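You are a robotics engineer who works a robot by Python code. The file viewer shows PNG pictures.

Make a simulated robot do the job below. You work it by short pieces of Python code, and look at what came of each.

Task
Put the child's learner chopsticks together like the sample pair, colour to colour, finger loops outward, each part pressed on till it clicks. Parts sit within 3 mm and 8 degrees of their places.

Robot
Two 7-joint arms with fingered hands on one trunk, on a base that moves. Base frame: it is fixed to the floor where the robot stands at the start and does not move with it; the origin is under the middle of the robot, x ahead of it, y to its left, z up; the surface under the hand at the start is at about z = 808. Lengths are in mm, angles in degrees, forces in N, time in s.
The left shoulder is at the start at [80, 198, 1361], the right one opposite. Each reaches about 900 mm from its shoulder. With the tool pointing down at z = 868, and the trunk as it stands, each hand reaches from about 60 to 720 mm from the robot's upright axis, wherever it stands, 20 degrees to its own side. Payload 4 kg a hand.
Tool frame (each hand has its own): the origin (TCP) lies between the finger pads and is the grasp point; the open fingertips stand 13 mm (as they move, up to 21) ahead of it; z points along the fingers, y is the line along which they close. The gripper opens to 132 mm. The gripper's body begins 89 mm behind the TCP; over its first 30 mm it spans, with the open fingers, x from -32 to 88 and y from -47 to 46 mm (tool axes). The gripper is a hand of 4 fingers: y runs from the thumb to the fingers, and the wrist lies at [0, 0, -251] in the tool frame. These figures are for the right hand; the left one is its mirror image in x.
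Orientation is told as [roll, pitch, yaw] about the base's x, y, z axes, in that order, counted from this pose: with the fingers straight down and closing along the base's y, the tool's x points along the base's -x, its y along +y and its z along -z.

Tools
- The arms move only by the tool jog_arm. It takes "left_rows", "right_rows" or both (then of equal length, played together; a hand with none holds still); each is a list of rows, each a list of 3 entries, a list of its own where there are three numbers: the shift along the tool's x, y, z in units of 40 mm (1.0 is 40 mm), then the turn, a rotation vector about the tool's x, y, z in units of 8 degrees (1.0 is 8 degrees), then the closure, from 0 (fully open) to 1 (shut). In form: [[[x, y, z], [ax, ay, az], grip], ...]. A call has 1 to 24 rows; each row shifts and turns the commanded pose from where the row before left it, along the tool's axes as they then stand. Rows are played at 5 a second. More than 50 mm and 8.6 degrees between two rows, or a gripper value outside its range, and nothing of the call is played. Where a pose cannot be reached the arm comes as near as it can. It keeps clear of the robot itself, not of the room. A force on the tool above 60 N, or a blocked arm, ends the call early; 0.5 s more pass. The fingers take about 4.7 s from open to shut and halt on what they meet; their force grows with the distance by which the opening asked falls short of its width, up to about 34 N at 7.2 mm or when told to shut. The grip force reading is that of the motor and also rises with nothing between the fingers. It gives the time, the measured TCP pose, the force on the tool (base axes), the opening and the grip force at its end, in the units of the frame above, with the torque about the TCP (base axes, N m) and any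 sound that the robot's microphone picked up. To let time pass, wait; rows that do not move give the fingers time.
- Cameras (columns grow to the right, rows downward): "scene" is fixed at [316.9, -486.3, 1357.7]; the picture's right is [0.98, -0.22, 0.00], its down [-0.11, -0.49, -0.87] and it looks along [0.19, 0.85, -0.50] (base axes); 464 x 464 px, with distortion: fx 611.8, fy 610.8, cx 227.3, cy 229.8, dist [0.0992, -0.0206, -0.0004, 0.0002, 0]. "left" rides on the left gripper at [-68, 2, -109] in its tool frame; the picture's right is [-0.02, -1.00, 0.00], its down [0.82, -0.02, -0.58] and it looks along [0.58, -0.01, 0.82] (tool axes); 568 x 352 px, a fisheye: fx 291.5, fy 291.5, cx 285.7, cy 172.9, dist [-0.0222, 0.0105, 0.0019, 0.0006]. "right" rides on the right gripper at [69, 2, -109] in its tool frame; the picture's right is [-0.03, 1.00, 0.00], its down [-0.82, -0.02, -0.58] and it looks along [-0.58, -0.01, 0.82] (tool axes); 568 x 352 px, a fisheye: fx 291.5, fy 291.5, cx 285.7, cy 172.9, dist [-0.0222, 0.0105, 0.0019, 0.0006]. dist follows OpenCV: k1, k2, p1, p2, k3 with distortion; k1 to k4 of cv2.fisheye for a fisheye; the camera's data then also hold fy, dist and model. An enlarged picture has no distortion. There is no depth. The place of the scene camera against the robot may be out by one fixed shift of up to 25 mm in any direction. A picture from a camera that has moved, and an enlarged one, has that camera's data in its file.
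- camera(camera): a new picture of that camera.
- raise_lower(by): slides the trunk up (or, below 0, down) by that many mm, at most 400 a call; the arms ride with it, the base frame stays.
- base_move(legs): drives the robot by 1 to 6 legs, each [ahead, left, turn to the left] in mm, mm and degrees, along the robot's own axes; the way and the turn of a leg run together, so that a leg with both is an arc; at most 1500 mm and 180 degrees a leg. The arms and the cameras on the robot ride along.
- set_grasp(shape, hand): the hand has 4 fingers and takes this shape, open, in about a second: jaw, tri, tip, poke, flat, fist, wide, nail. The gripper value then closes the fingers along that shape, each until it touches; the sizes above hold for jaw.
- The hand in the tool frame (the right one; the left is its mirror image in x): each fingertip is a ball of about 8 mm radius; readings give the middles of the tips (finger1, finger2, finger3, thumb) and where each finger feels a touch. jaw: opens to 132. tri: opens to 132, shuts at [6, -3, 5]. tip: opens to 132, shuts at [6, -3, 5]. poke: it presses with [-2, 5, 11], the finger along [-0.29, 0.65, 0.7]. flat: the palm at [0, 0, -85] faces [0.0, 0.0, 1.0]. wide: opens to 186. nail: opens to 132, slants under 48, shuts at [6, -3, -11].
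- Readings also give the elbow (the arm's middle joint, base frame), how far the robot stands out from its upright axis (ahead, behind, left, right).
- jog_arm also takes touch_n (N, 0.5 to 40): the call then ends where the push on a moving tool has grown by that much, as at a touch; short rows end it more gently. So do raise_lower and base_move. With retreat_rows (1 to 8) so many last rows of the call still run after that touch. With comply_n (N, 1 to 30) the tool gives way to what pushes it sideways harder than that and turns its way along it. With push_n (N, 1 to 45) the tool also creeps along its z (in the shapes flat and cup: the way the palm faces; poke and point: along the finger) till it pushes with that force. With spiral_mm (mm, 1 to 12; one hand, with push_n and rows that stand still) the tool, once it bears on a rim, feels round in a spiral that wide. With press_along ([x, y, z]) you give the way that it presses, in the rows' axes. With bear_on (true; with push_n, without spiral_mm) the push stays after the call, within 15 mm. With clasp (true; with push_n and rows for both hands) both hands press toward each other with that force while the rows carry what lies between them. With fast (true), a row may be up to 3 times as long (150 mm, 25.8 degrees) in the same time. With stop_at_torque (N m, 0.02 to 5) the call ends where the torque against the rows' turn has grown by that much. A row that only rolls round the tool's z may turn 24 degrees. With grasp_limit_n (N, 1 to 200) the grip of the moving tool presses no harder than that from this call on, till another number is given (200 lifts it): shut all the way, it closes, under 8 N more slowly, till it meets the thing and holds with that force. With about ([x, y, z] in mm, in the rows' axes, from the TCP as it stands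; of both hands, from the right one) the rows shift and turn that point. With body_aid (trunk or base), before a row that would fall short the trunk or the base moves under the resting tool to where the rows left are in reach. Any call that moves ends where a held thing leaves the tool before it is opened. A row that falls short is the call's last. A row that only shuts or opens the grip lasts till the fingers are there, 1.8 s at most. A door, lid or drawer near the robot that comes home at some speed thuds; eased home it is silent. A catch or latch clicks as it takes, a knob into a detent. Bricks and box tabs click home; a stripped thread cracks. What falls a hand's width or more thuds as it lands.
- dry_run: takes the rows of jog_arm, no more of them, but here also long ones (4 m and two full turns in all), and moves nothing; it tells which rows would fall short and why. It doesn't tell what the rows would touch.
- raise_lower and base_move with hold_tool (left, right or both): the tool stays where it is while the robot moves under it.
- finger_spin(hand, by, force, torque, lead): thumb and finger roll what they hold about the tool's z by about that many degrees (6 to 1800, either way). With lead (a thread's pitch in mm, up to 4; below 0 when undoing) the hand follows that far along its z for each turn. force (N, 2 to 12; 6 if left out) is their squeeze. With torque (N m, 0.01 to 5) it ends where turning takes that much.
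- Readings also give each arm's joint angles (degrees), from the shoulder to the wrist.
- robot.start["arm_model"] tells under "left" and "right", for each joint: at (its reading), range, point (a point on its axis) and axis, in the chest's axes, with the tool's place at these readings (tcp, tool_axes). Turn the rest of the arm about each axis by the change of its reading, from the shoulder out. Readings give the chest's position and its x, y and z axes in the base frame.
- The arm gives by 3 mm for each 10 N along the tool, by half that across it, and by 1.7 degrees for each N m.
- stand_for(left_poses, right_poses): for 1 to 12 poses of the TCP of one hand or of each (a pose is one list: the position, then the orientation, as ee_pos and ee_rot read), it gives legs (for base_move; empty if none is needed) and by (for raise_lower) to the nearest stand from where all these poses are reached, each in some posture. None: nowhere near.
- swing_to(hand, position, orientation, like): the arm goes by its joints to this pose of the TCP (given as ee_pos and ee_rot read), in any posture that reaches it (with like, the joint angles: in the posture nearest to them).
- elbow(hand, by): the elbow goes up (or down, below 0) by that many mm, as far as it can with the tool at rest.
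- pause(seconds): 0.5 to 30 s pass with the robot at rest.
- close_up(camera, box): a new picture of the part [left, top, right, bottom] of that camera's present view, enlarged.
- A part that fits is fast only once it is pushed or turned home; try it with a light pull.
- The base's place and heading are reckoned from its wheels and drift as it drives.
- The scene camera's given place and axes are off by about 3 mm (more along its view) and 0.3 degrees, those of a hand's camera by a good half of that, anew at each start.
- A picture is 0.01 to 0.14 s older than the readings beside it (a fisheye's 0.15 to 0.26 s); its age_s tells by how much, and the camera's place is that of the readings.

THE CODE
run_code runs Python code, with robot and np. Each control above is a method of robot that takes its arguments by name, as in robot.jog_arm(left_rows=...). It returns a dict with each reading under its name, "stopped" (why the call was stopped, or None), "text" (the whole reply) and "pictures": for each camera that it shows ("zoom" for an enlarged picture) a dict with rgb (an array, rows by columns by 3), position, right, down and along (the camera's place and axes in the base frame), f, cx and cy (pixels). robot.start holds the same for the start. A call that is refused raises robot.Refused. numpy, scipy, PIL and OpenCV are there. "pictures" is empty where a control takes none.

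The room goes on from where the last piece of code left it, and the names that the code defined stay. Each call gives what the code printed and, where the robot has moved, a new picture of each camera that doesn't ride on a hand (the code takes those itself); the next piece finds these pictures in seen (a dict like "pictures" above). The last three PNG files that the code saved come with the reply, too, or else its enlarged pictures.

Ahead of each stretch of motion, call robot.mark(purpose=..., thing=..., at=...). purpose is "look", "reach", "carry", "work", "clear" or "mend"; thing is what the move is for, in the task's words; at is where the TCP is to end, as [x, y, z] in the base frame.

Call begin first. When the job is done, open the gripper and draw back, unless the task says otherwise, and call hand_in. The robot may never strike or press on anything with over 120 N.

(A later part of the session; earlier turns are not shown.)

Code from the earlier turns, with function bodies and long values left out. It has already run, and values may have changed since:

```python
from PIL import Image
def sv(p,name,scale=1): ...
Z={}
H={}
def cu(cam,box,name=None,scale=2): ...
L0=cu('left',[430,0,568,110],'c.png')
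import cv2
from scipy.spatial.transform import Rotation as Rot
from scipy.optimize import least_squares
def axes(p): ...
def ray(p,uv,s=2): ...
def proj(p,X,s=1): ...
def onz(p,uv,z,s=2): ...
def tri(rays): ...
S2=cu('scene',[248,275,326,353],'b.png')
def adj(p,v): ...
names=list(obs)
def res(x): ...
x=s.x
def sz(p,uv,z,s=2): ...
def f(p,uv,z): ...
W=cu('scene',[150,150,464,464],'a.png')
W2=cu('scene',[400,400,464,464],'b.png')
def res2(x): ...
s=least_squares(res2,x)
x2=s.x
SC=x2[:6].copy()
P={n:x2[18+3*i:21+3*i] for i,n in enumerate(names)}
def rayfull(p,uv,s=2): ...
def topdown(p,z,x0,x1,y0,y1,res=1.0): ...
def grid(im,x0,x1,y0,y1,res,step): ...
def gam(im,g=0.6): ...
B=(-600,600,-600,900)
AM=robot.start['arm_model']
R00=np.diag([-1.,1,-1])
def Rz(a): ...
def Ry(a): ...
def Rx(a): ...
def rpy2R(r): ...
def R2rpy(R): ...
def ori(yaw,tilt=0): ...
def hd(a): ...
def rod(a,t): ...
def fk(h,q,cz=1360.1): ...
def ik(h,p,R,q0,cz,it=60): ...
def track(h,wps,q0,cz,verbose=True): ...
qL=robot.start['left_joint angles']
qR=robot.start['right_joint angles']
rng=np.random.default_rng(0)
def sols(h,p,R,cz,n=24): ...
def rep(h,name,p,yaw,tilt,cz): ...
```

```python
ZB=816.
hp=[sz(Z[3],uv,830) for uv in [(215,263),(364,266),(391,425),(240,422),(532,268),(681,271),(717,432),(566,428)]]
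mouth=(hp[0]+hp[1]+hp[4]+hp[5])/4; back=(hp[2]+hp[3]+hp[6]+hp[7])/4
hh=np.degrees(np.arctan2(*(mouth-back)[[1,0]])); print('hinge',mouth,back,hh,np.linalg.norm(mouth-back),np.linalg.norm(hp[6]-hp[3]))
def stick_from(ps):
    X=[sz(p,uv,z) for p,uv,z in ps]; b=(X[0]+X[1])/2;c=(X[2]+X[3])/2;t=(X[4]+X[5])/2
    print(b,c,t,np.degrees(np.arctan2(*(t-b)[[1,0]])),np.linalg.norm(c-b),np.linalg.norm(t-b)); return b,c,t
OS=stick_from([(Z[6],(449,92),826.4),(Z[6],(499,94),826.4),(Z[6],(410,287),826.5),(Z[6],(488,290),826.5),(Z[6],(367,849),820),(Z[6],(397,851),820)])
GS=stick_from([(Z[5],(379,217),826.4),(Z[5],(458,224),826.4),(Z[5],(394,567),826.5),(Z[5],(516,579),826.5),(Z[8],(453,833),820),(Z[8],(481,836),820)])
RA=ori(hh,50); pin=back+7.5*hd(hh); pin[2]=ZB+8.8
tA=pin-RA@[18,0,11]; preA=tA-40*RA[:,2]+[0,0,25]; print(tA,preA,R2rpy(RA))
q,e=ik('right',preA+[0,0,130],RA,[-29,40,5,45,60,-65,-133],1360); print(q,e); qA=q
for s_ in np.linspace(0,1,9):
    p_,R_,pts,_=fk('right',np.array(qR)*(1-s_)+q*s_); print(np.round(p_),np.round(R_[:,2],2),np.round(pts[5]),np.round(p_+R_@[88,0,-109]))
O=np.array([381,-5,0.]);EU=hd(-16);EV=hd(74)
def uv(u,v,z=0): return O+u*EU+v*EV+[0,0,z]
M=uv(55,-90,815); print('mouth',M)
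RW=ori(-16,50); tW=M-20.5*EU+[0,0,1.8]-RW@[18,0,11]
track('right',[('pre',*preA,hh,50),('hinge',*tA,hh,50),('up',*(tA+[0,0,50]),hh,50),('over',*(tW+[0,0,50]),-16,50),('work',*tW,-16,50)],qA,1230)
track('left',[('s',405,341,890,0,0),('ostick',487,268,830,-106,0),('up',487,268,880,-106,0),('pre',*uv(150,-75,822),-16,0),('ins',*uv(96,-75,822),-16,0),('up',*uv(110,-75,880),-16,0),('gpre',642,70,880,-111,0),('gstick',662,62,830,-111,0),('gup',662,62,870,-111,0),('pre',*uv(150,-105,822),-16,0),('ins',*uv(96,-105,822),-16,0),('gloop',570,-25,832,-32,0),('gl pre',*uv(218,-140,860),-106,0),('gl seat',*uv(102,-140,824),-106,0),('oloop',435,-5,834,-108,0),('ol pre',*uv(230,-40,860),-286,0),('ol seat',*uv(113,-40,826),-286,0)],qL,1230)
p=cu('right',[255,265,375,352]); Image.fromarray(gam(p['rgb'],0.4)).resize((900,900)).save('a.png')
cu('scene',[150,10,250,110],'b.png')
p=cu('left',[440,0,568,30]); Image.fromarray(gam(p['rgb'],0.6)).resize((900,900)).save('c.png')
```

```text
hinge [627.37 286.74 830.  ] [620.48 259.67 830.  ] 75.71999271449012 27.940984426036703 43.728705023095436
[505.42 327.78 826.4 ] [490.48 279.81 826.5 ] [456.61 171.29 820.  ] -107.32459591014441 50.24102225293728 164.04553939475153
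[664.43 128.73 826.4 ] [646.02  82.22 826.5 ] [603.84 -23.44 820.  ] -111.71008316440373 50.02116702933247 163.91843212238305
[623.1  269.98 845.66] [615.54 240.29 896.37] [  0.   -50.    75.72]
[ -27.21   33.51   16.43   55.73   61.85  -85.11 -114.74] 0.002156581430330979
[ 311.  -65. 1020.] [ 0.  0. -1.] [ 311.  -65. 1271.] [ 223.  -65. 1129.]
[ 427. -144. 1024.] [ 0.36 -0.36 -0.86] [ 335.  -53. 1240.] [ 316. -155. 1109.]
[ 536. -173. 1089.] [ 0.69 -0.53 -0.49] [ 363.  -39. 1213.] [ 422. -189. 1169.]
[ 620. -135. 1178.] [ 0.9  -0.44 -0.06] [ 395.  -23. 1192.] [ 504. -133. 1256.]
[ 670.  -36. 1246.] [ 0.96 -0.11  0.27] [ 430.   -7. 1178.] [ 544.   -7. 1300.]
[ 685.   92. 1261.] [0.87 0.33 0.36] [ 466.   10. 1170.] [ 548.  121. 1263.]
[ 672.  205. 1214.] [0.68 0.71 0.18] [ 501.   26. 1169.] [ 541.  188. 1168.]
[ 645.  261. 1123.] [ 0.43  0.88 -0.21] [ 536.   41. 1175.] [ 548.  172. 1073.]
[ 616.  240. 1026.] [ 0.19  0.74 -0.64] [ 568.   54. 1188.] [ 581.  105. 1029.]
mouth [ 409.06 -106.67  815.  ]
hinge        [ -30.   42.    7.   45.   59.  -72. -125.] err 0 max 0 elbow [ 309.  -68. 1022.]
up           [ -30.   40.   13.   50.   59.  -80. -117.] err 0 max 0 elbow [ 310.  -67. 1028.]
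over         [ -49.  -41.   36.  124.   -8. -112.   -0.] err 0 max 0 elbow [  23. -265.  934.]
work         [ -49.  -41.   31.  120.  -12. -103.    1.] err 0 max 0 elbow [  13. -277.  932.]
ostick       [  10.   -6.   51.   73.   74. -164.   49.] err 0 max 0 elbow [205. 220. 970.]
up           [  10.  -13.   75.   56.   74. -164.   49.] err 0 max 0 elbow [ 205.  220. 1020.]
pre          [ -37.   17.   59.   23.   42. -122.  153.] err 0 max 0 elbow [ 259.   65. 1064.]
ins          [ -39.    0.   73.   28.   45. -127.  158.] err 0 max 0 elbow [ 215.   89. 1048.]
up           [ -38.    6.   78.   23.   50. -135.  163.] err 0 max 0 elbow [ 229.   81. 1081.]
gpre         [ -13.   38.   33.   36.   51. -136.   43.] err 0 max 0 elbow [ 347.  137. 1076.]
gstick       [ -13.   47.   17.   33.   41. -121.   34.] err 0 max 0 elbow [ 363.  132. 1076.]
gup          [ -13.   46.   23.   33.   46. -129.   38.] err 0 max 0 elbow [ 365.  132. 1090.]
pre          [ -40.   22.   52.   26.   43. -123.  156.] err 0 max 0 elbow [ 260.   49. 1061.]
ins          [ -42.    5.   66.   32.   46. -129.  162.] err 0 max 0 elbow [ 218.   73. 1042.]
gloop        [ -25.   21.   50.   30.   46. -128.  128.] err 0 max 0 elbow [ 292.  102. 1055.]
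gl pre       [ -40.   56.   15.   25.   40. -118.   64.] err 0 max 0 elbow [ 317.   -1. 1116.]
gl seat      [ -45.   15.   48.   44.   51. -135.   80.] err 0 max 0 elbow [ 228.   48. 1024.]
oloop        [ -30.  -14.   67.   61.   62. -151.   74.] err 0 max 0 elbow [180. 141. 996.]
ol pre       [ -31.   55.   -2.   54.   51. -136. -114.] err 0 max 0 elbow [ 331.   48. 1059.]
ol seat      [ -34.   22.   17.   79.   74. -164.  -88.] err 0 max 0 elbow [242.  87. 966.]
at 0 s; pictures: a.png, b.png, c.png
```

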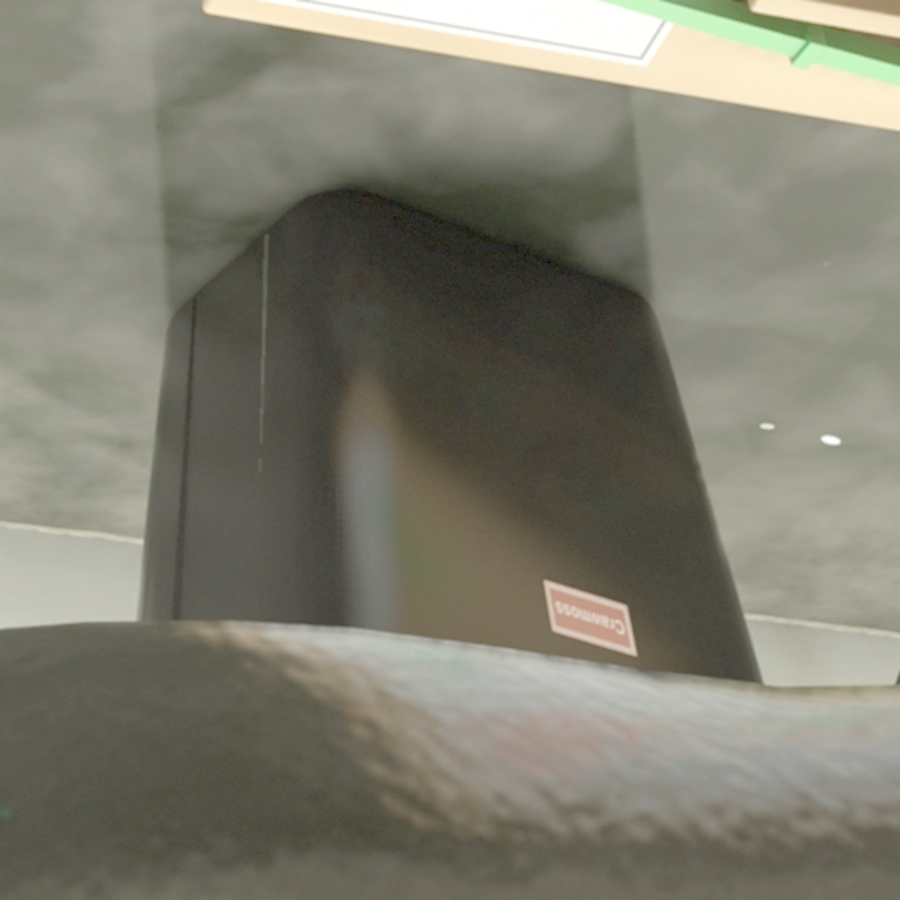

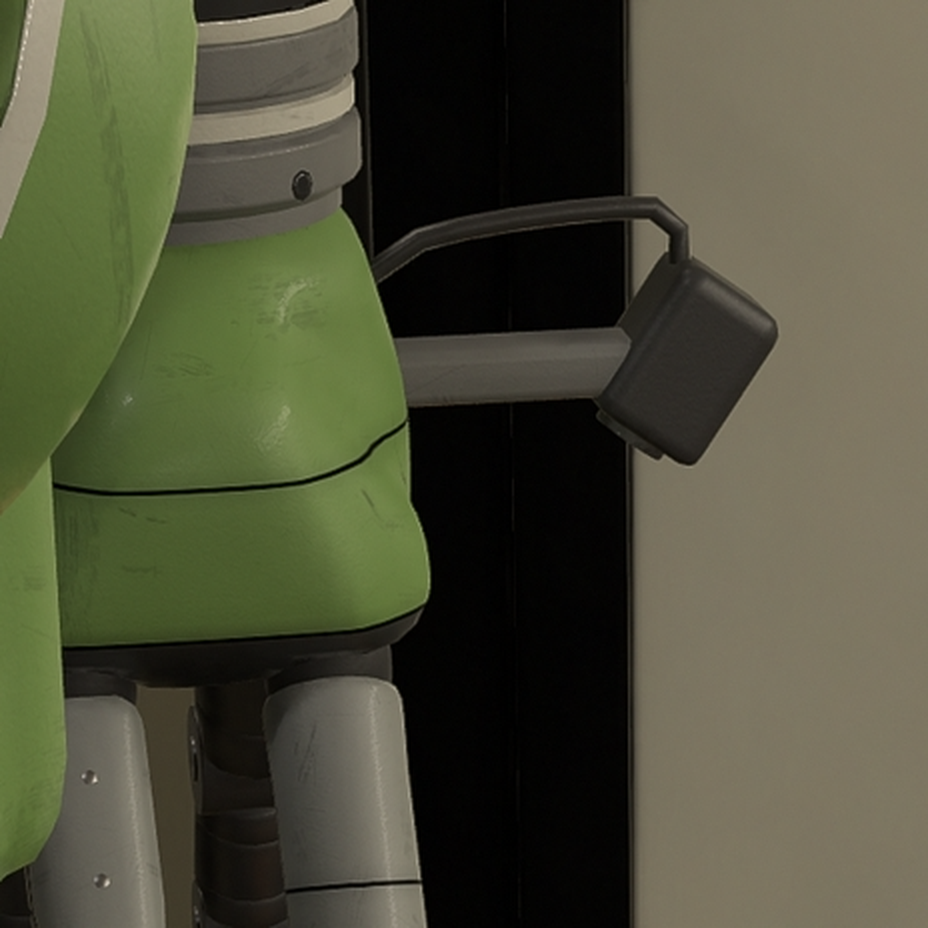

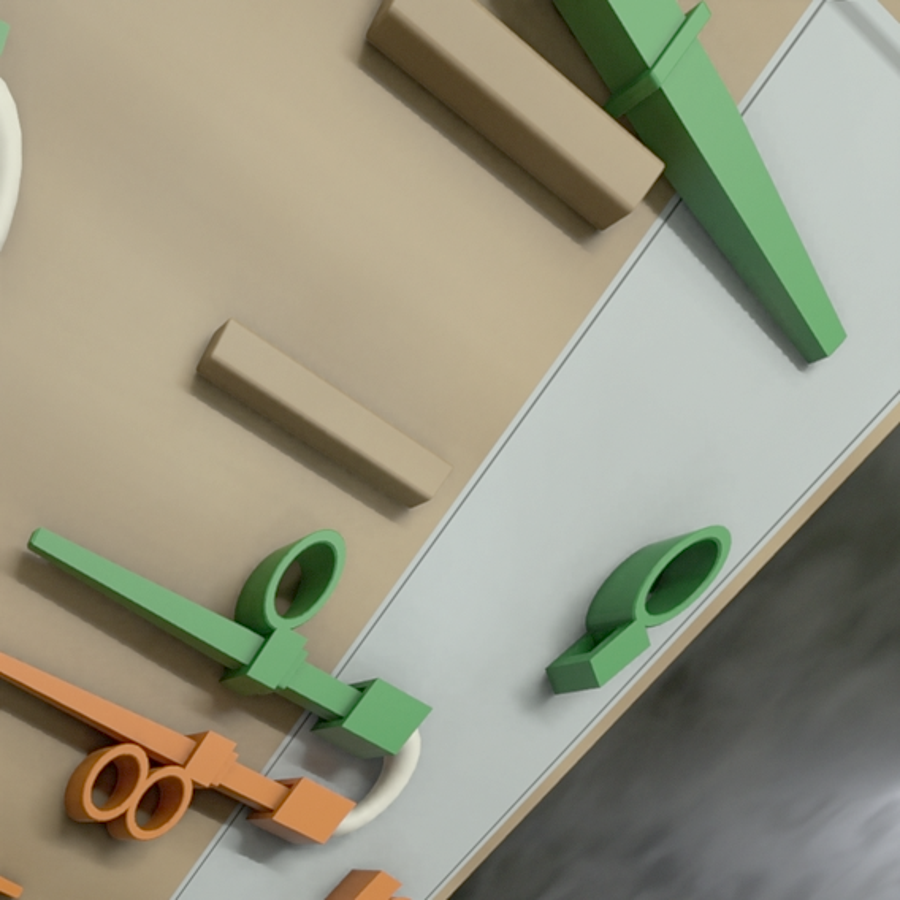

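```python
def refl(o,d):
    X=o+d*(808-o[2])/d[2]; u0=(X-O)@EU; sl=-d[2]/(d@EU); return u0,sl
a=refl(*rayfull(H['right'],(480,327))); b=refl(*ray(adj(W2,SC),(800,680))); c=refl(*ray(L0,(30,52)))
for (u1,s1),(u2,s2) in ((a,b),(a,c)):
    u=(s1*u1-s2*u2)/(s1-s2); print(u,808+s1*(u-u1))
for tgt,yw in (((520,130,1020),62),((480,90,1020),55)):
    q,e=ik('right',np.array(tgt,float),ori(yw,50),[-29,0,5,85,60,-65,-133],1360); print(q,e)
    for s_ in np.linspace(0,1,7):
        p_,R_,pts,_=fk('right',np.array(qR)*(1-s_)+q*s_); print(np.round(p_),np.round(R_[:,2],2),np.round(pts[5]),np.round(pts[3]))
```

```text
522.0361887986625 1420.2152644891098
526.6511263655398 1426.970818252733
[-24.21   1.32  22.05  98.15  57.31 -95.44 -93.23] 0.013334444743490317
[ 311.  -65. 1020.] [ 0.  0. -1.] [ 311.  -65. 1271.] [  63. -207. 1160.]
[ 456. -176. 1065.] [ 0.53 -0.45 -0.72] [ 324.  -63. 1246.] [  74. -201. 1131.]
[ 556. -185. 1201.] [ 0.86 -0.5  -0.09] [ 340.  -59. 1223.] [  89. -192. 1106.]
[ 585.  -78. 1314.] [ 0.9  -0.09  0.43] [ 359.  -55. 1205.] [ 108. -183. 1085.]
[ 565.   76. 1309.] [0.73 0.5  0.46] [ 381.  -50. 1192.] [ 129. -173. 1069.]
[ 536.  170. 1182.] [ 0.52  0.85 -0.01] [ 405.  -45. 1184.] [ 152. -164. 1058.]
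[ 520.  130. 1020.] [ 0.36  0.68 -0.64] [ 430.  -40. 1182.] [ 175. -154. 1053.]
[-24.09 -10.8   24.47 110.32  52.24 -95.02 -87.02] 0.004491160735891641
[ 311.  -65. 1020.] [ 0.  0. -1.] [ 311.  -65. 1271.] [  63. -207. 1160.]
[ 450. -182. 1070.] [ 0.53 -0.46 -0.71] [ 317.  -67. 1249.] [  68. -204. 1132.]
[ 539. -198. 1213.] [ 0.85 -0.52 -0.06] [ 324.  -68. 1229.] [  75. -200. 1107.]
[ 555.  -95. 1329.] [ 0.88 -0.11  0.46] [ 334.  -68. 1212.] [  84. -195. 1085.]
[ 527.   55. 1320.] [0.73 0.49 0.48] [ 345.  -68. 1198.] [  95. -190. 1067.]
[ 497.  141. 1186.] [ 0.56  0.83 -0.01] [ 357.  -68. 1188.] [ 107. -185. 1052.]
[ 480.   90. 1020.] [ 0.44  0.63 -0.64] [ 370.  -68. 1182.] [ 120. -179. 1041.]
at 0 s; pictures: none, as the robot has not moved
```

```python
def dev(tgt,yw,q0,cz):
    q,e=ik('right',np.array(tgt,float),ori(yw,50),q0,cz,200); print(tgt,cz,np.round(q,1),round(e,1))
    a=fk('right',qR,cz)[0]; d=np.array(tgt)-a; L=np.linalg.norm(d); d/=L
    for s_ in np.linspace(0,1,7)[1:-1]:
        p_,R_,pts,_=fk('right',np.array(qR)*(1-s_)+q*s_,cz); t=np.clip((p_-a)@d,0,L); print('  ',np.round(p_),round(np.linalg.norm(p_-a-t*d)))
    return q
q1=dev((600,200,895),72,[-27,10,80,10,60,-70,-125],1240)
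q2=dev((560,150,895),65,[-27,-10,85,10,60,-50,-145],1360)
q3=dev((480,40,895),40,[-27,-30,85,10,60,-40,-145],1360)
```

```text
(600, 200, 895) 1240 [ -24.9   10.4   72.2    7.9   59.9  -69.3 -129.6] 0.0
   [ 456. -162.  922.] 172
   [ 586. -171. 1019.] 290
   [ 675.  -73. 1105.] 327
   [ 704.   80. 1109.] 266
   [ 673.  196. 1019.] 144
(560, 150, 895) 1360 [ -23.4   -7.6   77.3    5.5   60.5  -51.4 -143.7] 0.0
   [ 434. -167. 1022.] 159
   [ 552. -193. 1086.] 273
   [ 645. -121. 1139.] 322
   [ 686.    9. 1121.] 284
   [ 656.  123. 1023.] 163
(480, 40, 895) 1360 [ -24.2  -58.3   94.9   40.7   33.3  -35.6 -112.3] 0.0
   [ 410. -190. 1038.] 161
   [ 495. -239. 1123.] 274
   [ 559. -183. 1195.] 324
   [ 587.  -63. 1179.] 297
   [ 562.   36. 1060.] 181
at 0 s; pictures: none, as the robot has not moved
```

```python
ST=dict(robot.start)
def pose(h,r=None):
    r=r or ST; return np.array(r[h+'_ee_pos'],float),rpy2R(r[h+'_ee_rot'])
def torows(p0,R0_,seq):
    rows=[];p,R=p0,R0_
    for p1,R1_,g in seq:
        rows.append([[float(v) for v in R.T@(p1-p)/40],[float(v) for v in np.degrees(Rot.from_matrix(R.T@R1_).as_rotvec())/8],float(np.clip(g,0,1))]); p,R=p1,R1_
    return rows
from scipy.interpolate import PchipInterpolator
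def spl(wps,n):
    w=np.array(wps,float); d=np.diff(w,axis=0)
    L=np.r_[0,np.cumsum(np.maximum(np.linalg.norm(d[:,:3],axis=1)/40,np.linalg.norm(d[:,3:5],axis=1)/8)+1e-3)]
    V=PchipInterpolator(L,w)(np.linspace(0,L[-1],n+1)[1:])
    return [(v[:3],ori(v[3],v[4]),v[5]) for v in V]
p0,Rr=pose('right')
for mid in ([450,10,980,10,55,.3],[480,20,950,15,65,.3],[500,30,960,20,80,.3]):
  for mid2 in ([560,140,930,50,mid[4],.45],):
    seq=spl([[*p0,0,0,0],mid,mid2,[*preA,hh,50,.55]],22)
    r=robot.dry_run(right_rows=torows(p0,Rr,seq)); print(mid,r['text'])
    q=np.array(qR)
    for i,(p_,R_,g) in enumerate(seq):
        q,e=ik('right',p_,R_,q,1360)
        if i%3==0: print('   ',i,np.round(q),round(e))
```

```text
[450, 10, 980, 10, 55, 0.3] right hand would fall short: row 15, 16, 17, 18, 19, 20, 21, 22 (row 15: joint 5 at its end (1 is at the shoulder); short by 8.0 mm and 2.0 degrees; another posture of the arm reaches the last pose; with body_aid the robot looks for a place from which the rows are in reach)
right fingertips at the last pose, as now bent (base frame): [[541.0, 250.0, 881.0], [546.0, 272.0, 908.0], [690.0, 236.0, 909.0], [684.0, 214.0, 881.0]]
    0 [-33. -54.  81.  96. 107. 157.  52.] 0
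    3 [-44. -41.  47. 120. 115. 126.  79.] 0
    6 [-49. -36.  30. 123. 119.  96.  99.] 0
    9 [-46. -29.  25. 116. 126.  79. 104.] 0
    12 [-38. -21.  23. 107. 147.  66.  89.] 0
    15 [-34.   7.  -7. 110. 164.  67.  65.] 20
    18 [-36.  21.  -7.  94. 164.  74.  52.] 60
    21 [-38.  37.  -7.  73. 164.  80.  36.] 90
[480, 20, 950, 15, 65, 0.3] right hand would fall short: row 15, 16, 17, 18, 19, 20, 21, 22 (row 15: joint 5 at its end (1 is at the shoulder); short by 27.0 mm and 7.0 degrees; another posture of the arm reaches the last pose; with body_aid the robot looks for a place from which the rows are in reach)
right fingertips at the last pose, as now bent (base frame): [[541.0, 250.0, 881.0], [546.0, 272.0, 908.0], [690.0, 235.0, 909.0], [684.0, 213.0, 881.0]]
    0 [-33. -52.  78.  98. 108. 155.  54.] 0
    3 [-43. -39.  39. 123. 119. 116.  85.] 0
    6 [-47. -35.  23. 122. 122.  80. 109.] 0
    9 [-44. -29.  16. 114. 126.  56. 119.] 0
    12 [-36. -21.  17. 105. 149.  43. 101.] 0
    15 [-36.   4. -10. 108. 164.  45.  79.] 35
    18 [-39.  18. -10.  95. 164.  58.  63.] 75
    21 [-38.  38. -10.  74. 164.  79.  37.] 90
[500, 30, 960, 20, 80, 0.3] right hand would fall short: row 20, 21, 22 (row 20: joint 4, 7 at its end (1 is at the shoulder); short by 20.0 mm and 8.0 degrees; another posture of the arm reaches the last pose; with body_aid the robot looks for a place from which the rows are in reach)
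right fingertips at the last pose, as now bent (base frame): [[541.0, 250.0, 881.0], [547.0, 273.0, 908.0], [690.0, 236.0, 909.0], [684.0, 214.0, 881.0]]
    0 [-34. -52.  76. 101. 108. 154.  55.] 0
    3 [-46. -40.  35. 127. 118. 109.  91.] 0
    6 [-49. -36.  18. 124. 116.  67. 121.] 0
    9 [-43. -28.   9. 113. 111.  38. 141.] 0
    12 [-34. -21.  12.  99. 136.  15. 127.] 0
    15 [-25. -25.  82.   6. 132. -32. 147.] 0
    18 [-24.   4.  59.   2. 105. -44. 172.] 5
    21 [-27.  77. -26.   2.  89. -45. 172.] 20
at 0 s; pictures: scene
```

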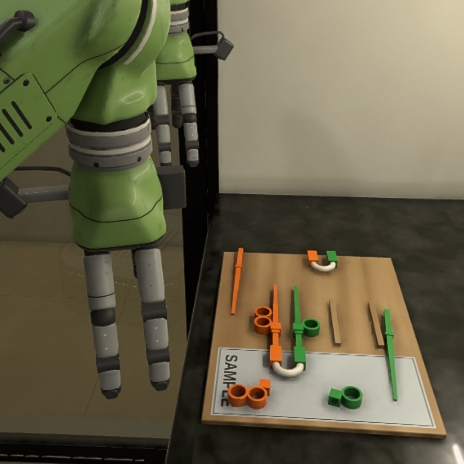

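```python
def touv(X): X=np.array(X,float); return np.array([(X-O)@EU,(X-O)@EV,X[2]])
print('rails',[touv(sz(Z[5],a,822)) for a in [(137,97),(222,100),(285,767),(377,770)]],touv(sz(Z[1],(410,103),822,1)))
print('sample tips',touv(sz(S2,(327,117),825)),touv(sz(S2,(568,127),825)))
print('board',[touv(sz(W,a,816)) for a in [(221,303),(716,321),(871,836),(155,799)]])
print('hinge',touv(mouth),'OS',[touv(a) for a in OS],'GS',[touv(a) for a in GS])
RA=ori(hh-180,-50); tA=pin-RA@[-18,0,11]; preA=tA-35*RA[:,2]+[0,0,22]; print(tA,preA)
M=uv(115,320,823); RW=ori(-196,-50); tW=M-20.5*EU+[0,0,1.8]-RW@[-18,0,11]
SH=320*EV
for cz in (1260,1220):
    z0=1020-(1360-cz); print(cz)
    track('left',[('s',405,341,z0,0,0),('pre',*preA,hh-180,-50),('hinge',*tA,hh-180,-50),('up',*(tA+[0,0,50]),hh-180,-50),('hover',*(tW+115*EV+[0,0,50]-SH),-196,-50),('work',*(tW-SH),-196,-50)],qL,cz)
    f=lambda n,u,v,z,y:(n,*(uv(u,v,z)-SH),y,0)
    track('right',[('s',312,-64,z0,0,0),f('opre',26,294,880,73),f('ostick',26,294,830,73),f('pre',190,335,880,164),f('ins',157,335,831,164),f('gpre',232,147,880,68),f('gst',254,145,830,68),f('pre',190,305,880,164),f('ins',157,305,831,164),f('gloop',185,30,832,148),f('glpre',276,270,870,74),f('glseat',162,270,832,74),f('oloop',50,15,834,-108),f('olpre',288,370,870,74),f('olseat',173,370,834,74)],qR,cz)
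```

```text
rails [array([214.27, 229.77, 822.  ]), array([222.01, 229.83, 822.  ]), array([213.9, 136. , 822. ]), array([221.5 , 136.12, 822.  ])] [163.71 229.69 822.  ]
sample tips [ 83.03 256.27 825.  ] [112.71 256.11 825.  ]
board [array([ -0.  , 358.32, 816.  ]), array([267.61, 358.04, 816.  ]), array([265.45,   1.37, 816.  ]), array([ -0.81,   1.84, 816.  ])]
hinge [156.41 348.35 830.  ] OS [array([ 27.87, 354.18, 826.4 ]), array([ 26.73, 303.95, 826.5 ]), array([ 24.09, 190.3 , 820.  ])] GS [array([235.59, 206.68, 826.4 ]), array([230.71, 156.89, 826.5 ]), array([219.3,  43.7, 820. ])]
[623.1  269.98 845.66] [616.49 244.   890.16]
1260
pre          [ -16.   22.   21.   62.   -7. -126.   34.] err 0 max 0 elbow [ 277.  142. 1007.]
hinge        [ -13.   23.   17.   58.  -12. -116.   31.] err 0 max 0 elbow [ 277.  153. 1000.]
up           [ -13.   22.   21.   63.   -8. -123.   30.] err 0 max 0 elbow [ 280.  152. 1008.]
hover        [-15. -27.  29. 117.  24. -81. -67.] err 0 max 0 elbow [ 46. 208. 944.]
work         [-40. -23.  24. 108.   1. -75. -43.] err 0 max 0 elbow [ 62. 215. 938.]
opre         [-27. -38.  94.  53. 125. 141. -11.] err 0 max 0 elbow [ 131. -172. 1064.]
ostick       [-27. -36.  84.  56. 132. 132.  -5.] err 0 max 0 elbow [ 127. -174. 1039.]
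pre          [-18.  12.  75.  12. 138. 122. -99.] err 0 max 0 elbow [ 275. -136. 1121.]
ins          [-20.   2.  76.  18. 141. 117. -94.] err 0 max 0 elbow [ 247. -137. 1090.]
gpre         [  5.   0.  76.  28. 132. 132. -31.] err 0 max 0 elbow [ 253. -211. 1089.]
gst          [  5.   7.  63.  28. 138. 122. -25.] err 0 max 0 elbow [ 271. -215. 1072.]
pre          [ -15.    6.   80.   13.  137.  123. -102.] err 0 max 0 elbow [ 263. -149. 1118.]
ins          [-17.  -4.  81.  19. 140. 118. -97.] err 0 max 0 elbow [ 234. -151. 1088.]
gloop        [  19.  -20.   93.   22.  140.  118. -117.] err 0 max 0 elbow [ 189. -234. 1089.]
glpre        [ -7.  27.  51.  20. 138. 122. -19.] err 0 max 0 elbow [ 328. -167. 1112.]
glseat       [-13.  -7.  72.  36. 135. 127. -17.] err 0 max 0 elbow [ 224. -165. 1056.]
oloop        [ 24. -40.  65.  89. 117. 151. 112.] err 0 max 0 elbow [  76. -195.  994.]
olpre        [-15.  54.  24.  12. 145. 109.  -4.] err 0 max 0 elbow [ 377. -116. 1160.]
olseat       [-22.  13.  61.  23. 139. 120.  -3.] err 0 max 0 elbow [ 276. -119. 1085.]
1220
pre          [ -16.   21.   28.   61.   -4. -131.   33.] err 0 max 0 elbow [282. 140. 980.]
hinge        [ -13.   21.   24.   59.   -9. -121.   30.] err 0 max 0 elbow [279. 152. 969.]
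up           [ -13.   21.   28.   62.   -6. -129.   29.] err 0 max 0 elbow [286. 151. 981.]
hover        [-15. -28.  36. 117.  27. -90. -64.] err 0 max 0 elbow [ 61. 204. 911.]
work         [-40. -25.  31. 110.   4. -83. -43.] err 0 max 0 elbow [ 69. 208. 905.]
opre         [-27. -35.  95.  56. 112. 157. -24.] err 0 max 1 elbow [ 140. -167. 1029.]
ostick       [-27. -32.  81.  64. 119. 149. -17.] err 0 max 0 elbow [ 135. -170.  995.]
pre          [ -18.   13.   75.   17.  131.  133. -105.] err 0 max 0 elbow [ 278. -135. 1088.]
ins          [ -20.    2.   76.   24.  134.  128. -100.] err 0 max 0 elbow [ 248. -137. 1054.]
gpre         [  5.   3.  75.  33. 122. 145. -40.] err 0 max 0 elbow [ 260. -211. 1054.]
gst          [  5.   9.  62.  36. 130. 135. -34.] err 0 max 0 elbow [ 275. -215. 1031.]
pre          [ -15.    8.   80.   18.  130.  134. -109.] err 0 max 0 elbow [ 266. -149. 1084.]
ins          [ -17.   -4.   81.   25.  134.  129. -103.] err 0 max 0 elbow [ 235. -151. 1051.]
gloop        [  19.  -19.   94.   28.  134.  129. -123.] err 0 max 0 elbow [ 190. -235. 1051.]
glpre        [ -7.  29.  50.  27. 130. 134. -27.] err 0 max 0 elbow [ 331. -166. 1074.]
glseat       [-13.  -5.  70.  44. 125. 141. -26.] err 0 max 0 elbow [ 230. -163. 1016.]
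oloop        [ 24. -44.  75.  87. 106. 164. 100.] err 0 max 0 elbow [  83. -198.  974.]
olpre        [-15.  53.  30.  11. 142. 115.  -7.] err 0 max 0 elbow [ 375. -117. 1135.]
olseat       [-22.  14.  67.  21. 136. 126.  -6.] err 0 max 0 elbow [ 277. -119. 1064.]
at 0 s; pictures: none, as the robot has not moved
```

```python
def G(op): return float(np.clip(1-op/132.,0,1))
LOG=[]
def show(r,hs=('left','right')):
    global ST; ST=r; LOG.append({k:v for k,v in r.items() if k!='pictures'})
    print('t',r['t'],'stopped',r['stopped'],'chest',r['chest position'])
    for h in hs:
        print(' ',h,r[h+'_ee_pos'],r[h+'_ee_rot'],'F',r[h+'_ft_force'],'T',r[h+'_torque'],'op',r[h+'_opening'],'gf',r[h+'_finger_force'])
        print('    tips',r[h+'_fingertips'],'q',r[h+'_joint angles'])
    for k in r:
        if k not in robot.start: print('  *',k,r[k])
def cur(h,yaw_near):
    p,R=pose(h); e=R2rpy(R); y=e[2]+360*np.round((yaw_near-e[2])/360); return [*p,y,-e[1]]
def chk(rows):
    print('n',len(rows),'max step %.1f mm %.1f deg'%(max(np.linalg.norm(r[0]) for r in rows)*40,max(np.linalg.norm(r[1]) for r in rows)*8))
robot.mark(purpose='reach',thing='hinge of the chopsticks',at=[float(v) for v in tA])
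show(robot.raise_lower(by=-100))
seq=spl([cur('left',0)+[0],[*preA,hh-180,-50,G(60)]],16)
rows=torows(*pose('left'),seq); chk(rows)
d=robot.dry_run(left_rows=rows); print(d['text'])
if 'fall short' not in d['text']:
    show(robot.jog_arm(left_rows=rows),['left'])
    p=robot.camera(camera='left')['pictures']['left']; sv(p,'a.png',2)
```

```text
t 1.7 stopped None chest [1.9, -0.2, 1264.7]
  left [405.2, 341.8, 922.1] [-0.1, 0.1, 0.0] F [-0.2, 0.4, -0.7] T [-0.02, 0.0, -0.01] op 132.1 gf 0.0
    tips [[-18.6, 74.0, 5.2], [18.3, 73.8, 5.0], [18.1, -73.9, 4.7], [-18.4, -73.9, 5.0]] q [23.9, -35.1, 93.3, 58.1, 68.4, -157.6, 134.5]
  right [312.0, -64.9, 920.8] [0.0, 0.2, 0.0] F [0.9, -0.1, -0.7] T [-0.03, -0.02, -0.04] op 131.9 gf 0.0
    tips [[18.3, 73.1, 4.5], [-18.1, 73.9, 4.7], [-18.2, -73.7, 4.7], [17.9, -73.7, 5.2]] q [-29.9, -59.1, 93.3, 84.0, 105.2, 164.6, 45.0]
n 16 max step 14.7 mm 7.2 deg
every row is in reach
left fingertips at the last pose, as now bent (base frame): [[685.0, 218.0, 873.0], [691.0, 240.0, 900.0], [548.0, 277.0, 900.0], [542.0, 254.0, 873.0]]
t 6.0 stopped None chest [2.3, -0.9, 1261.4]
  left [614.4, 244.1, 889.9] [-0.1, 50.1, -104.4] F [-0.3, -0.3, -0.6] T [0.02, 0.0, 0.03] op 59.9 gf 0.1
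    tips [[-17.4, 38.4, 5.8], [18.1, 38.4, 5.1], [18.4, -38.3, 6.3], [-18.4, -38.7, 4.5]] q [-16.1, 12.5, 46.3, 39.8, -10.0, -119.5, 35.1]
  * left joints allow a turn about the tool's z of [210.0, -130.0]
at 6 s; pictures: scene, a.png
```

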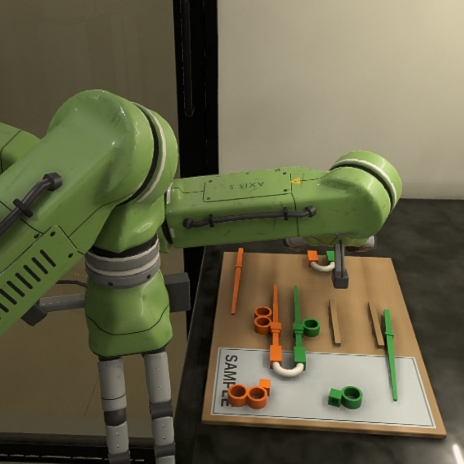

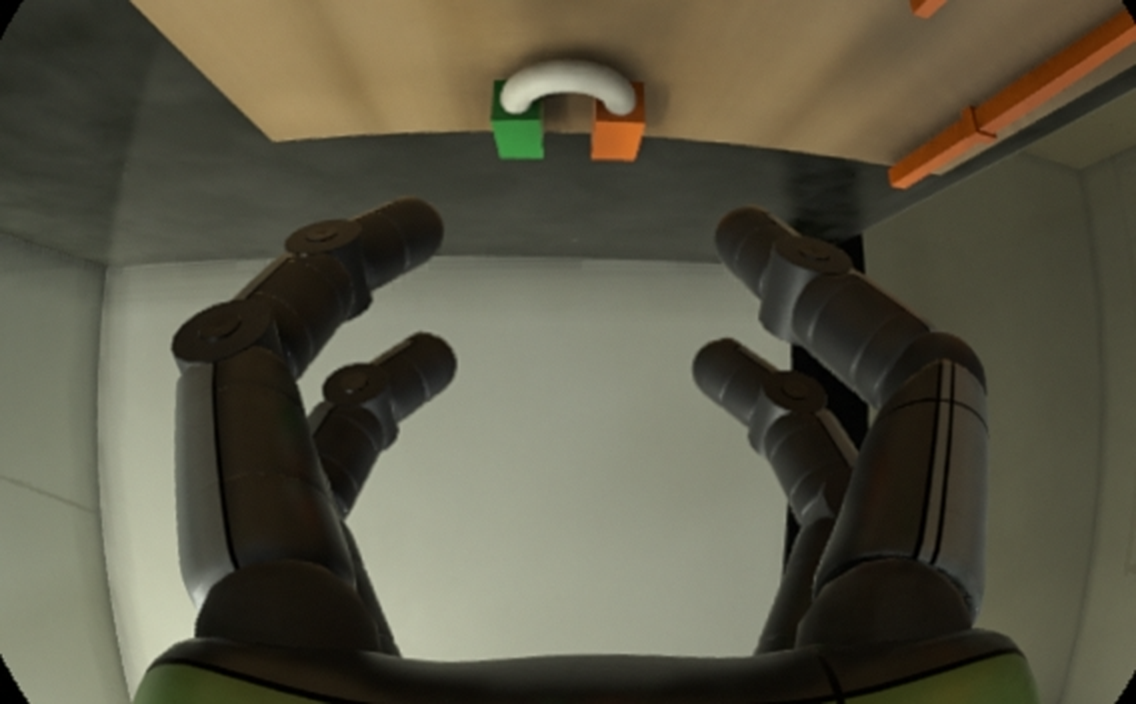

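```python
LA=cu('left',[235,5,335,105],'a.png')
LB=cu('left',[180,10,400,230],'b.png')
SA=cu('scene',[280,215,385,320],'c.png')
print(ST['text'])
```

```text
t: 6.0
left_ee_pos: [614.4, 244.1, 889.9]
left_ee_rot: [-0.1, 50.1, -104.4]
left_ft_force: [-0.3, -0.3, -0.6]
left_torque: [0.02, 0.0, 0.03]
left_opening: 59.9
left_finger_force: 0.1
left_shape: jaw
left_fingertips: [[-17.4, 38.4, 5.8], [18.1, 38.4, 5.1], [18.4, -38.3, 6.3], [-18.4, -38.7, 4.5]]
left_joint angles: [-16.1, 12.5, 46.3, 39.8, -10.0, -119.5, 35.1]
left_elbow: [268.9, 141.0, 1044.4]
right_ee_pos: [311.8, -64.8, 921.4]
right_ee_rot: [0.0, 0.2, 0.0]
right_ft_force: [0.0, 0.1, 0.5]
right_torque: [-0.04, -0.02, 0.0]
right_opening: 131.9
right_finger_force: 0.1
right_shape: jaw
right_fingertips: [[18.3, 73.1, 4.5], [-18.1, 73.9, 4.7], [-18.2, -73.7, 4.7], [17.9, -73.7, 5.2]]
right_joint angles: [-30.0, -60.5, 95.2, 83.3, 105.9, 163.8, 45.9]
right_elbow: [60.7, -205.4, 1060.4]
left joints allow a turn about the tool's z of: [210.0, -130.0]
trunk travel left (down, up): [-675.0, 165.0]
robot x, y, heading: [-2.4, -4.8, 0.0]
stands out: [678.0, 275.0, 283.0, 349.0]
chest position: [2.3, -0.9, 1261.4]
chest axes: [[1.0, 0.0, -0.0018], [0.0, 1.0, 0.0002], [0.0018, -0.0002, 1.0]]
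at 6 s; pictures: a.png, b.png, c.png
```

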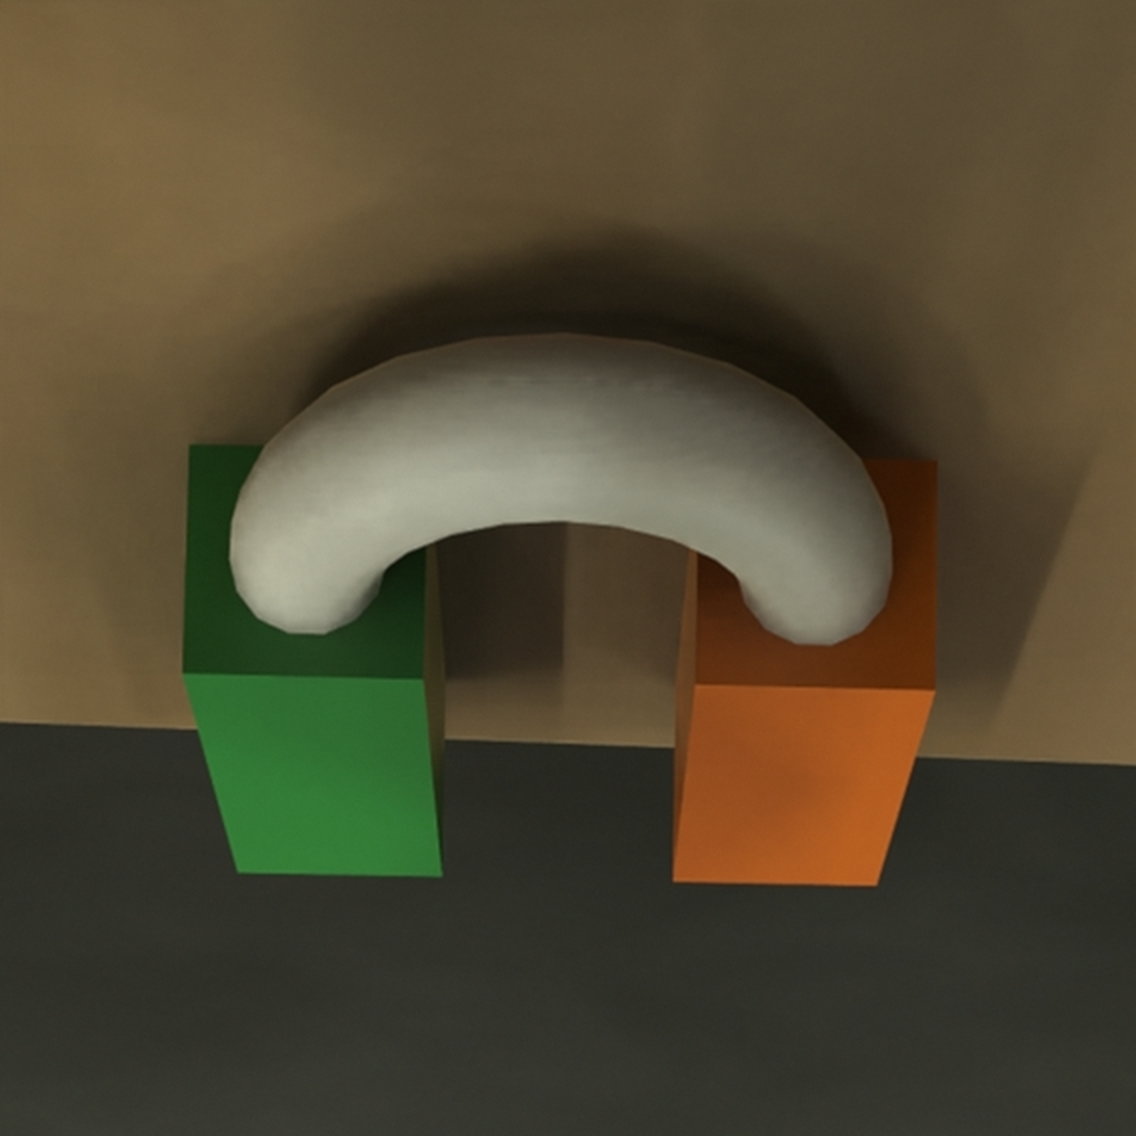

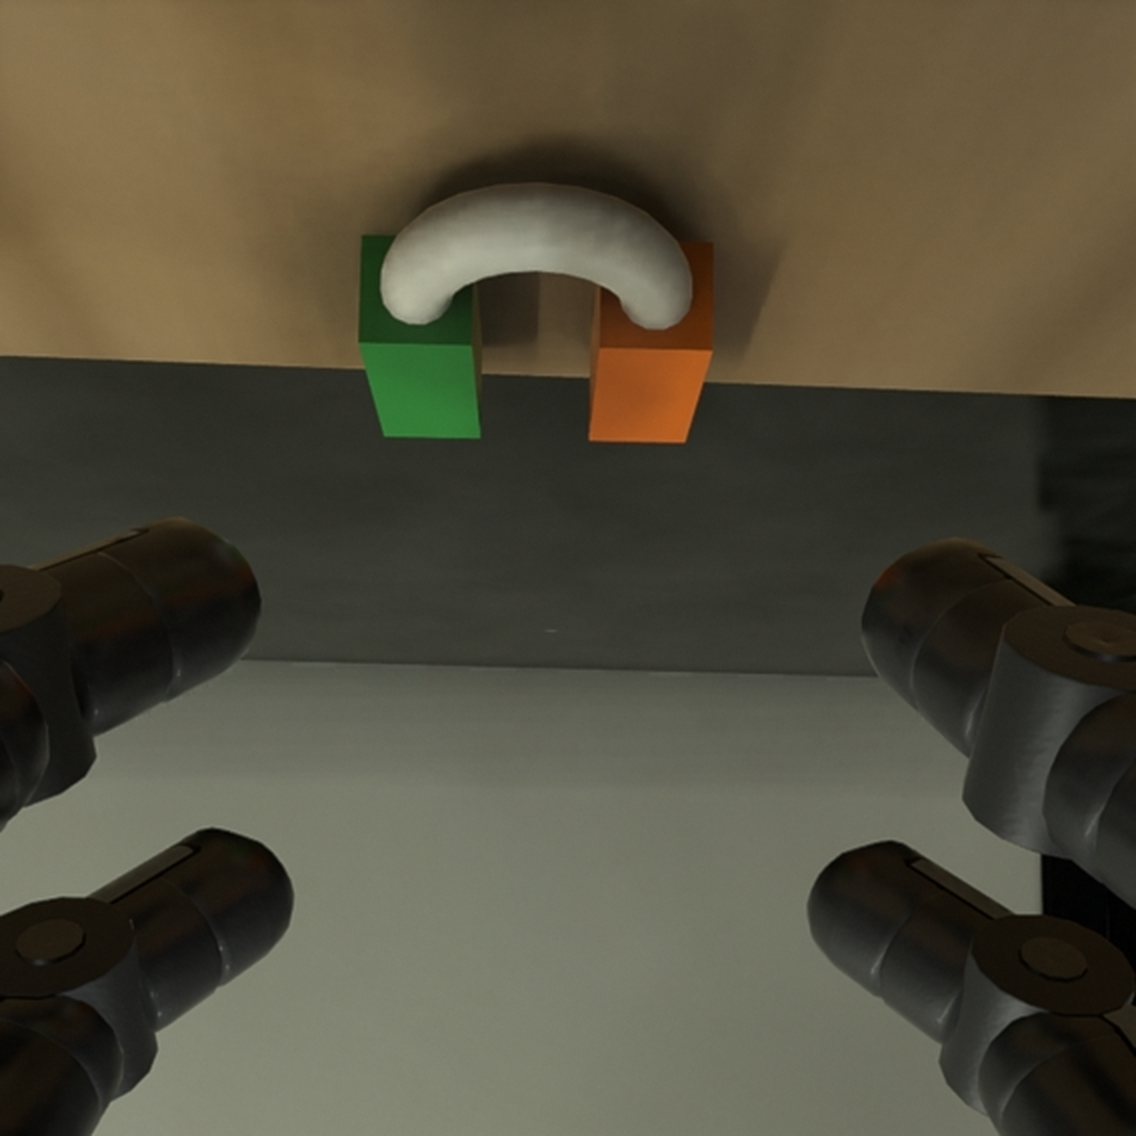

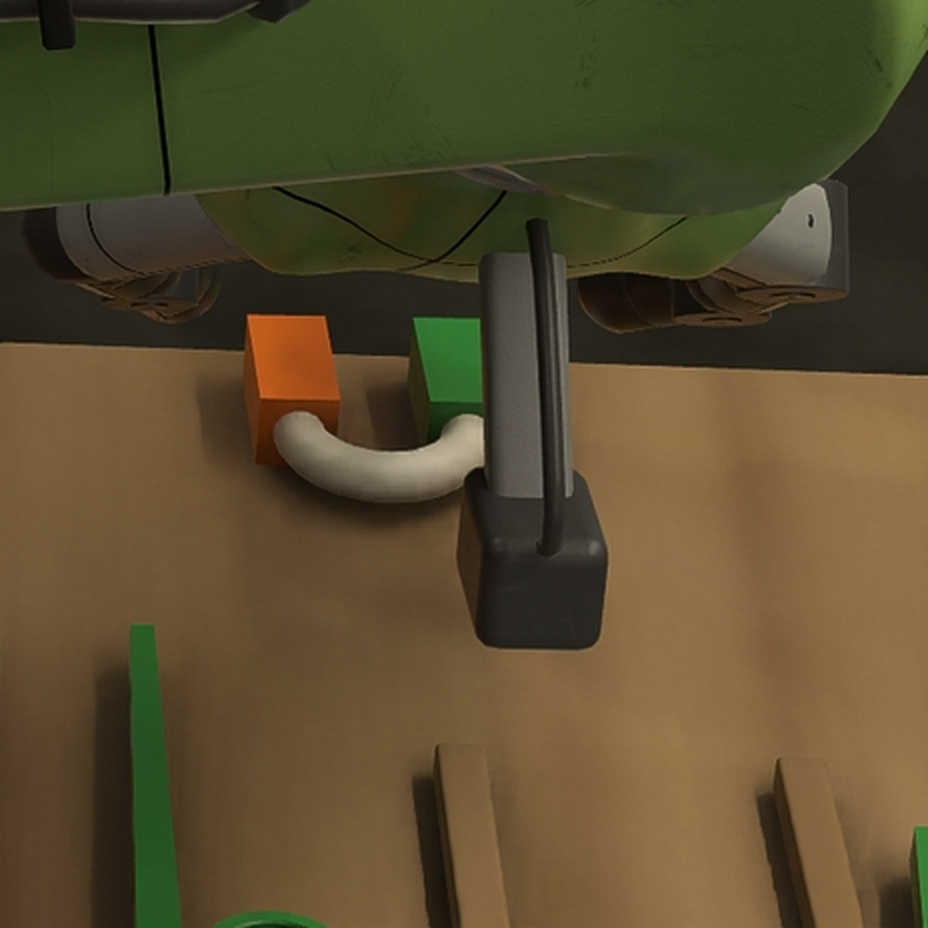

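```python
HS,HP,HL=6.95,14.92,27.85
def hpt(side,io,fb,tb): # side +1 orange, io +1 outer, fb 0 mouth / 1 back, tb +1 top
    return np.array([-HL*fb,side*(HP+io*HS),tb*HS])
def T_of(x): return x[:3],Rot.from_euler('xyz',x[3:6],degrees=True).as_matrix()
def fitpose(ob,x0,prior=None,verbose=True):
    x0=np.array(x0,float)
    def f(x):
        t,R=T_of(x); o_=[]
        for p,X,uv_ in ob:
            o,d=ray(p,uv_); o_+=list(np.cross(R@X+t-o,d)/0.1)
        if prior is not None: o_+=list((x-x0)/np.array(prior))
        return np.array(o_)
    s=least_squares(f,x0)
    if verbose: print('fit',s.x,'res mm',np.round(np.linalg.norm(s.fun[:3*len(ob)].reshape(-1,3),axis=1)*0.1,2))
    return s.x
ob=[(LA,hpt(-1,1,1,-1),(190,444)),(LA,hpt(-1,1,1,1),(184,673)),(LA,hpt(-1,-1,1,1),(422,679)),(LA,hpt(-1,1,0,1),(238,872)),(LA,hpt(-1,-1,0,1),(442,877)),
(LA,hpt(1,1,1,-1),(937,462)),(LA,hpt(1,1,1,1),(935,690)),(LA,hpt(1,-1,1,1),(696,685)),(LA,hpt(1,1,0,1),(877,886)),(LA,hpt(1,-1,0,1),(673,881))]
xh=fitpose(ob,[627,287,823,0,0,75]); xh=fitpose(ob,[627,287,823,0,0,75],[50,50,50,.05,.05,10])
def circ(p,C,r,im,s=2,col=(0,255,255)):
    d=C-np.array(p['position']); d/=np.linalg.norm(d); a=np.cross(d,[0.3,0.2,1]); a/=np.linalg.norm(a); b=np.cross(d,a)
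    t=np.linspace(0,2*np.pi,40); cv2.polylines(im,[np.round(proj(p,C+r*(np.outer(np.cos(t),a)+np.outer(np.sin(t),b)),s)).astype(np.int32)],True,col,1,cv2.LINE_AA)
def big(p,g=1,s=2): return np.ascontiguousarray(cv2.resize(gam(p['rgb'],g),None,fx=s,fy=s,interpolation=cv2.INTER_CUBIC))
def tipsw(h): p,R=pose(h); return np.array(ST[h+'_fingertips'])@R.T+p
im=big(LB,0.6)
for C in tipsw('left'): circ(LB,C,8,im)
Image.fromarray(im).save('a.png'); print(tipsw('left'))
p,R=pose('left'); print(R.T@(LB['position']-p),R.T@axes(LB))
```

```text
fit [628.56 292.6  823.1    0.03   0.09  76.05] res mm [0.01 0.06 0.03 0.03 0.05 0.02 0.01 0.03 0.05 0.07]
fit [628.58 292.65 823.11   0.     0.01  76.03] res mm [0.02 0.04 0.05 0.04 0.04 0.04 0.01 0.04 0.06 0.08]
[[649.93 228.1  872.79]
 [655.46 249.64 900.47]
 [581.42 269.69 900.02]
 [574.82 245.59 872.94]]
[ -69.28    2.15 -107.5 ] [[-0.03  0.82  0.58]
 [-1.   -0.02 -0.02]
 [-0.   -0.58  0.82]]
at 6 s; pictures: a.png
```

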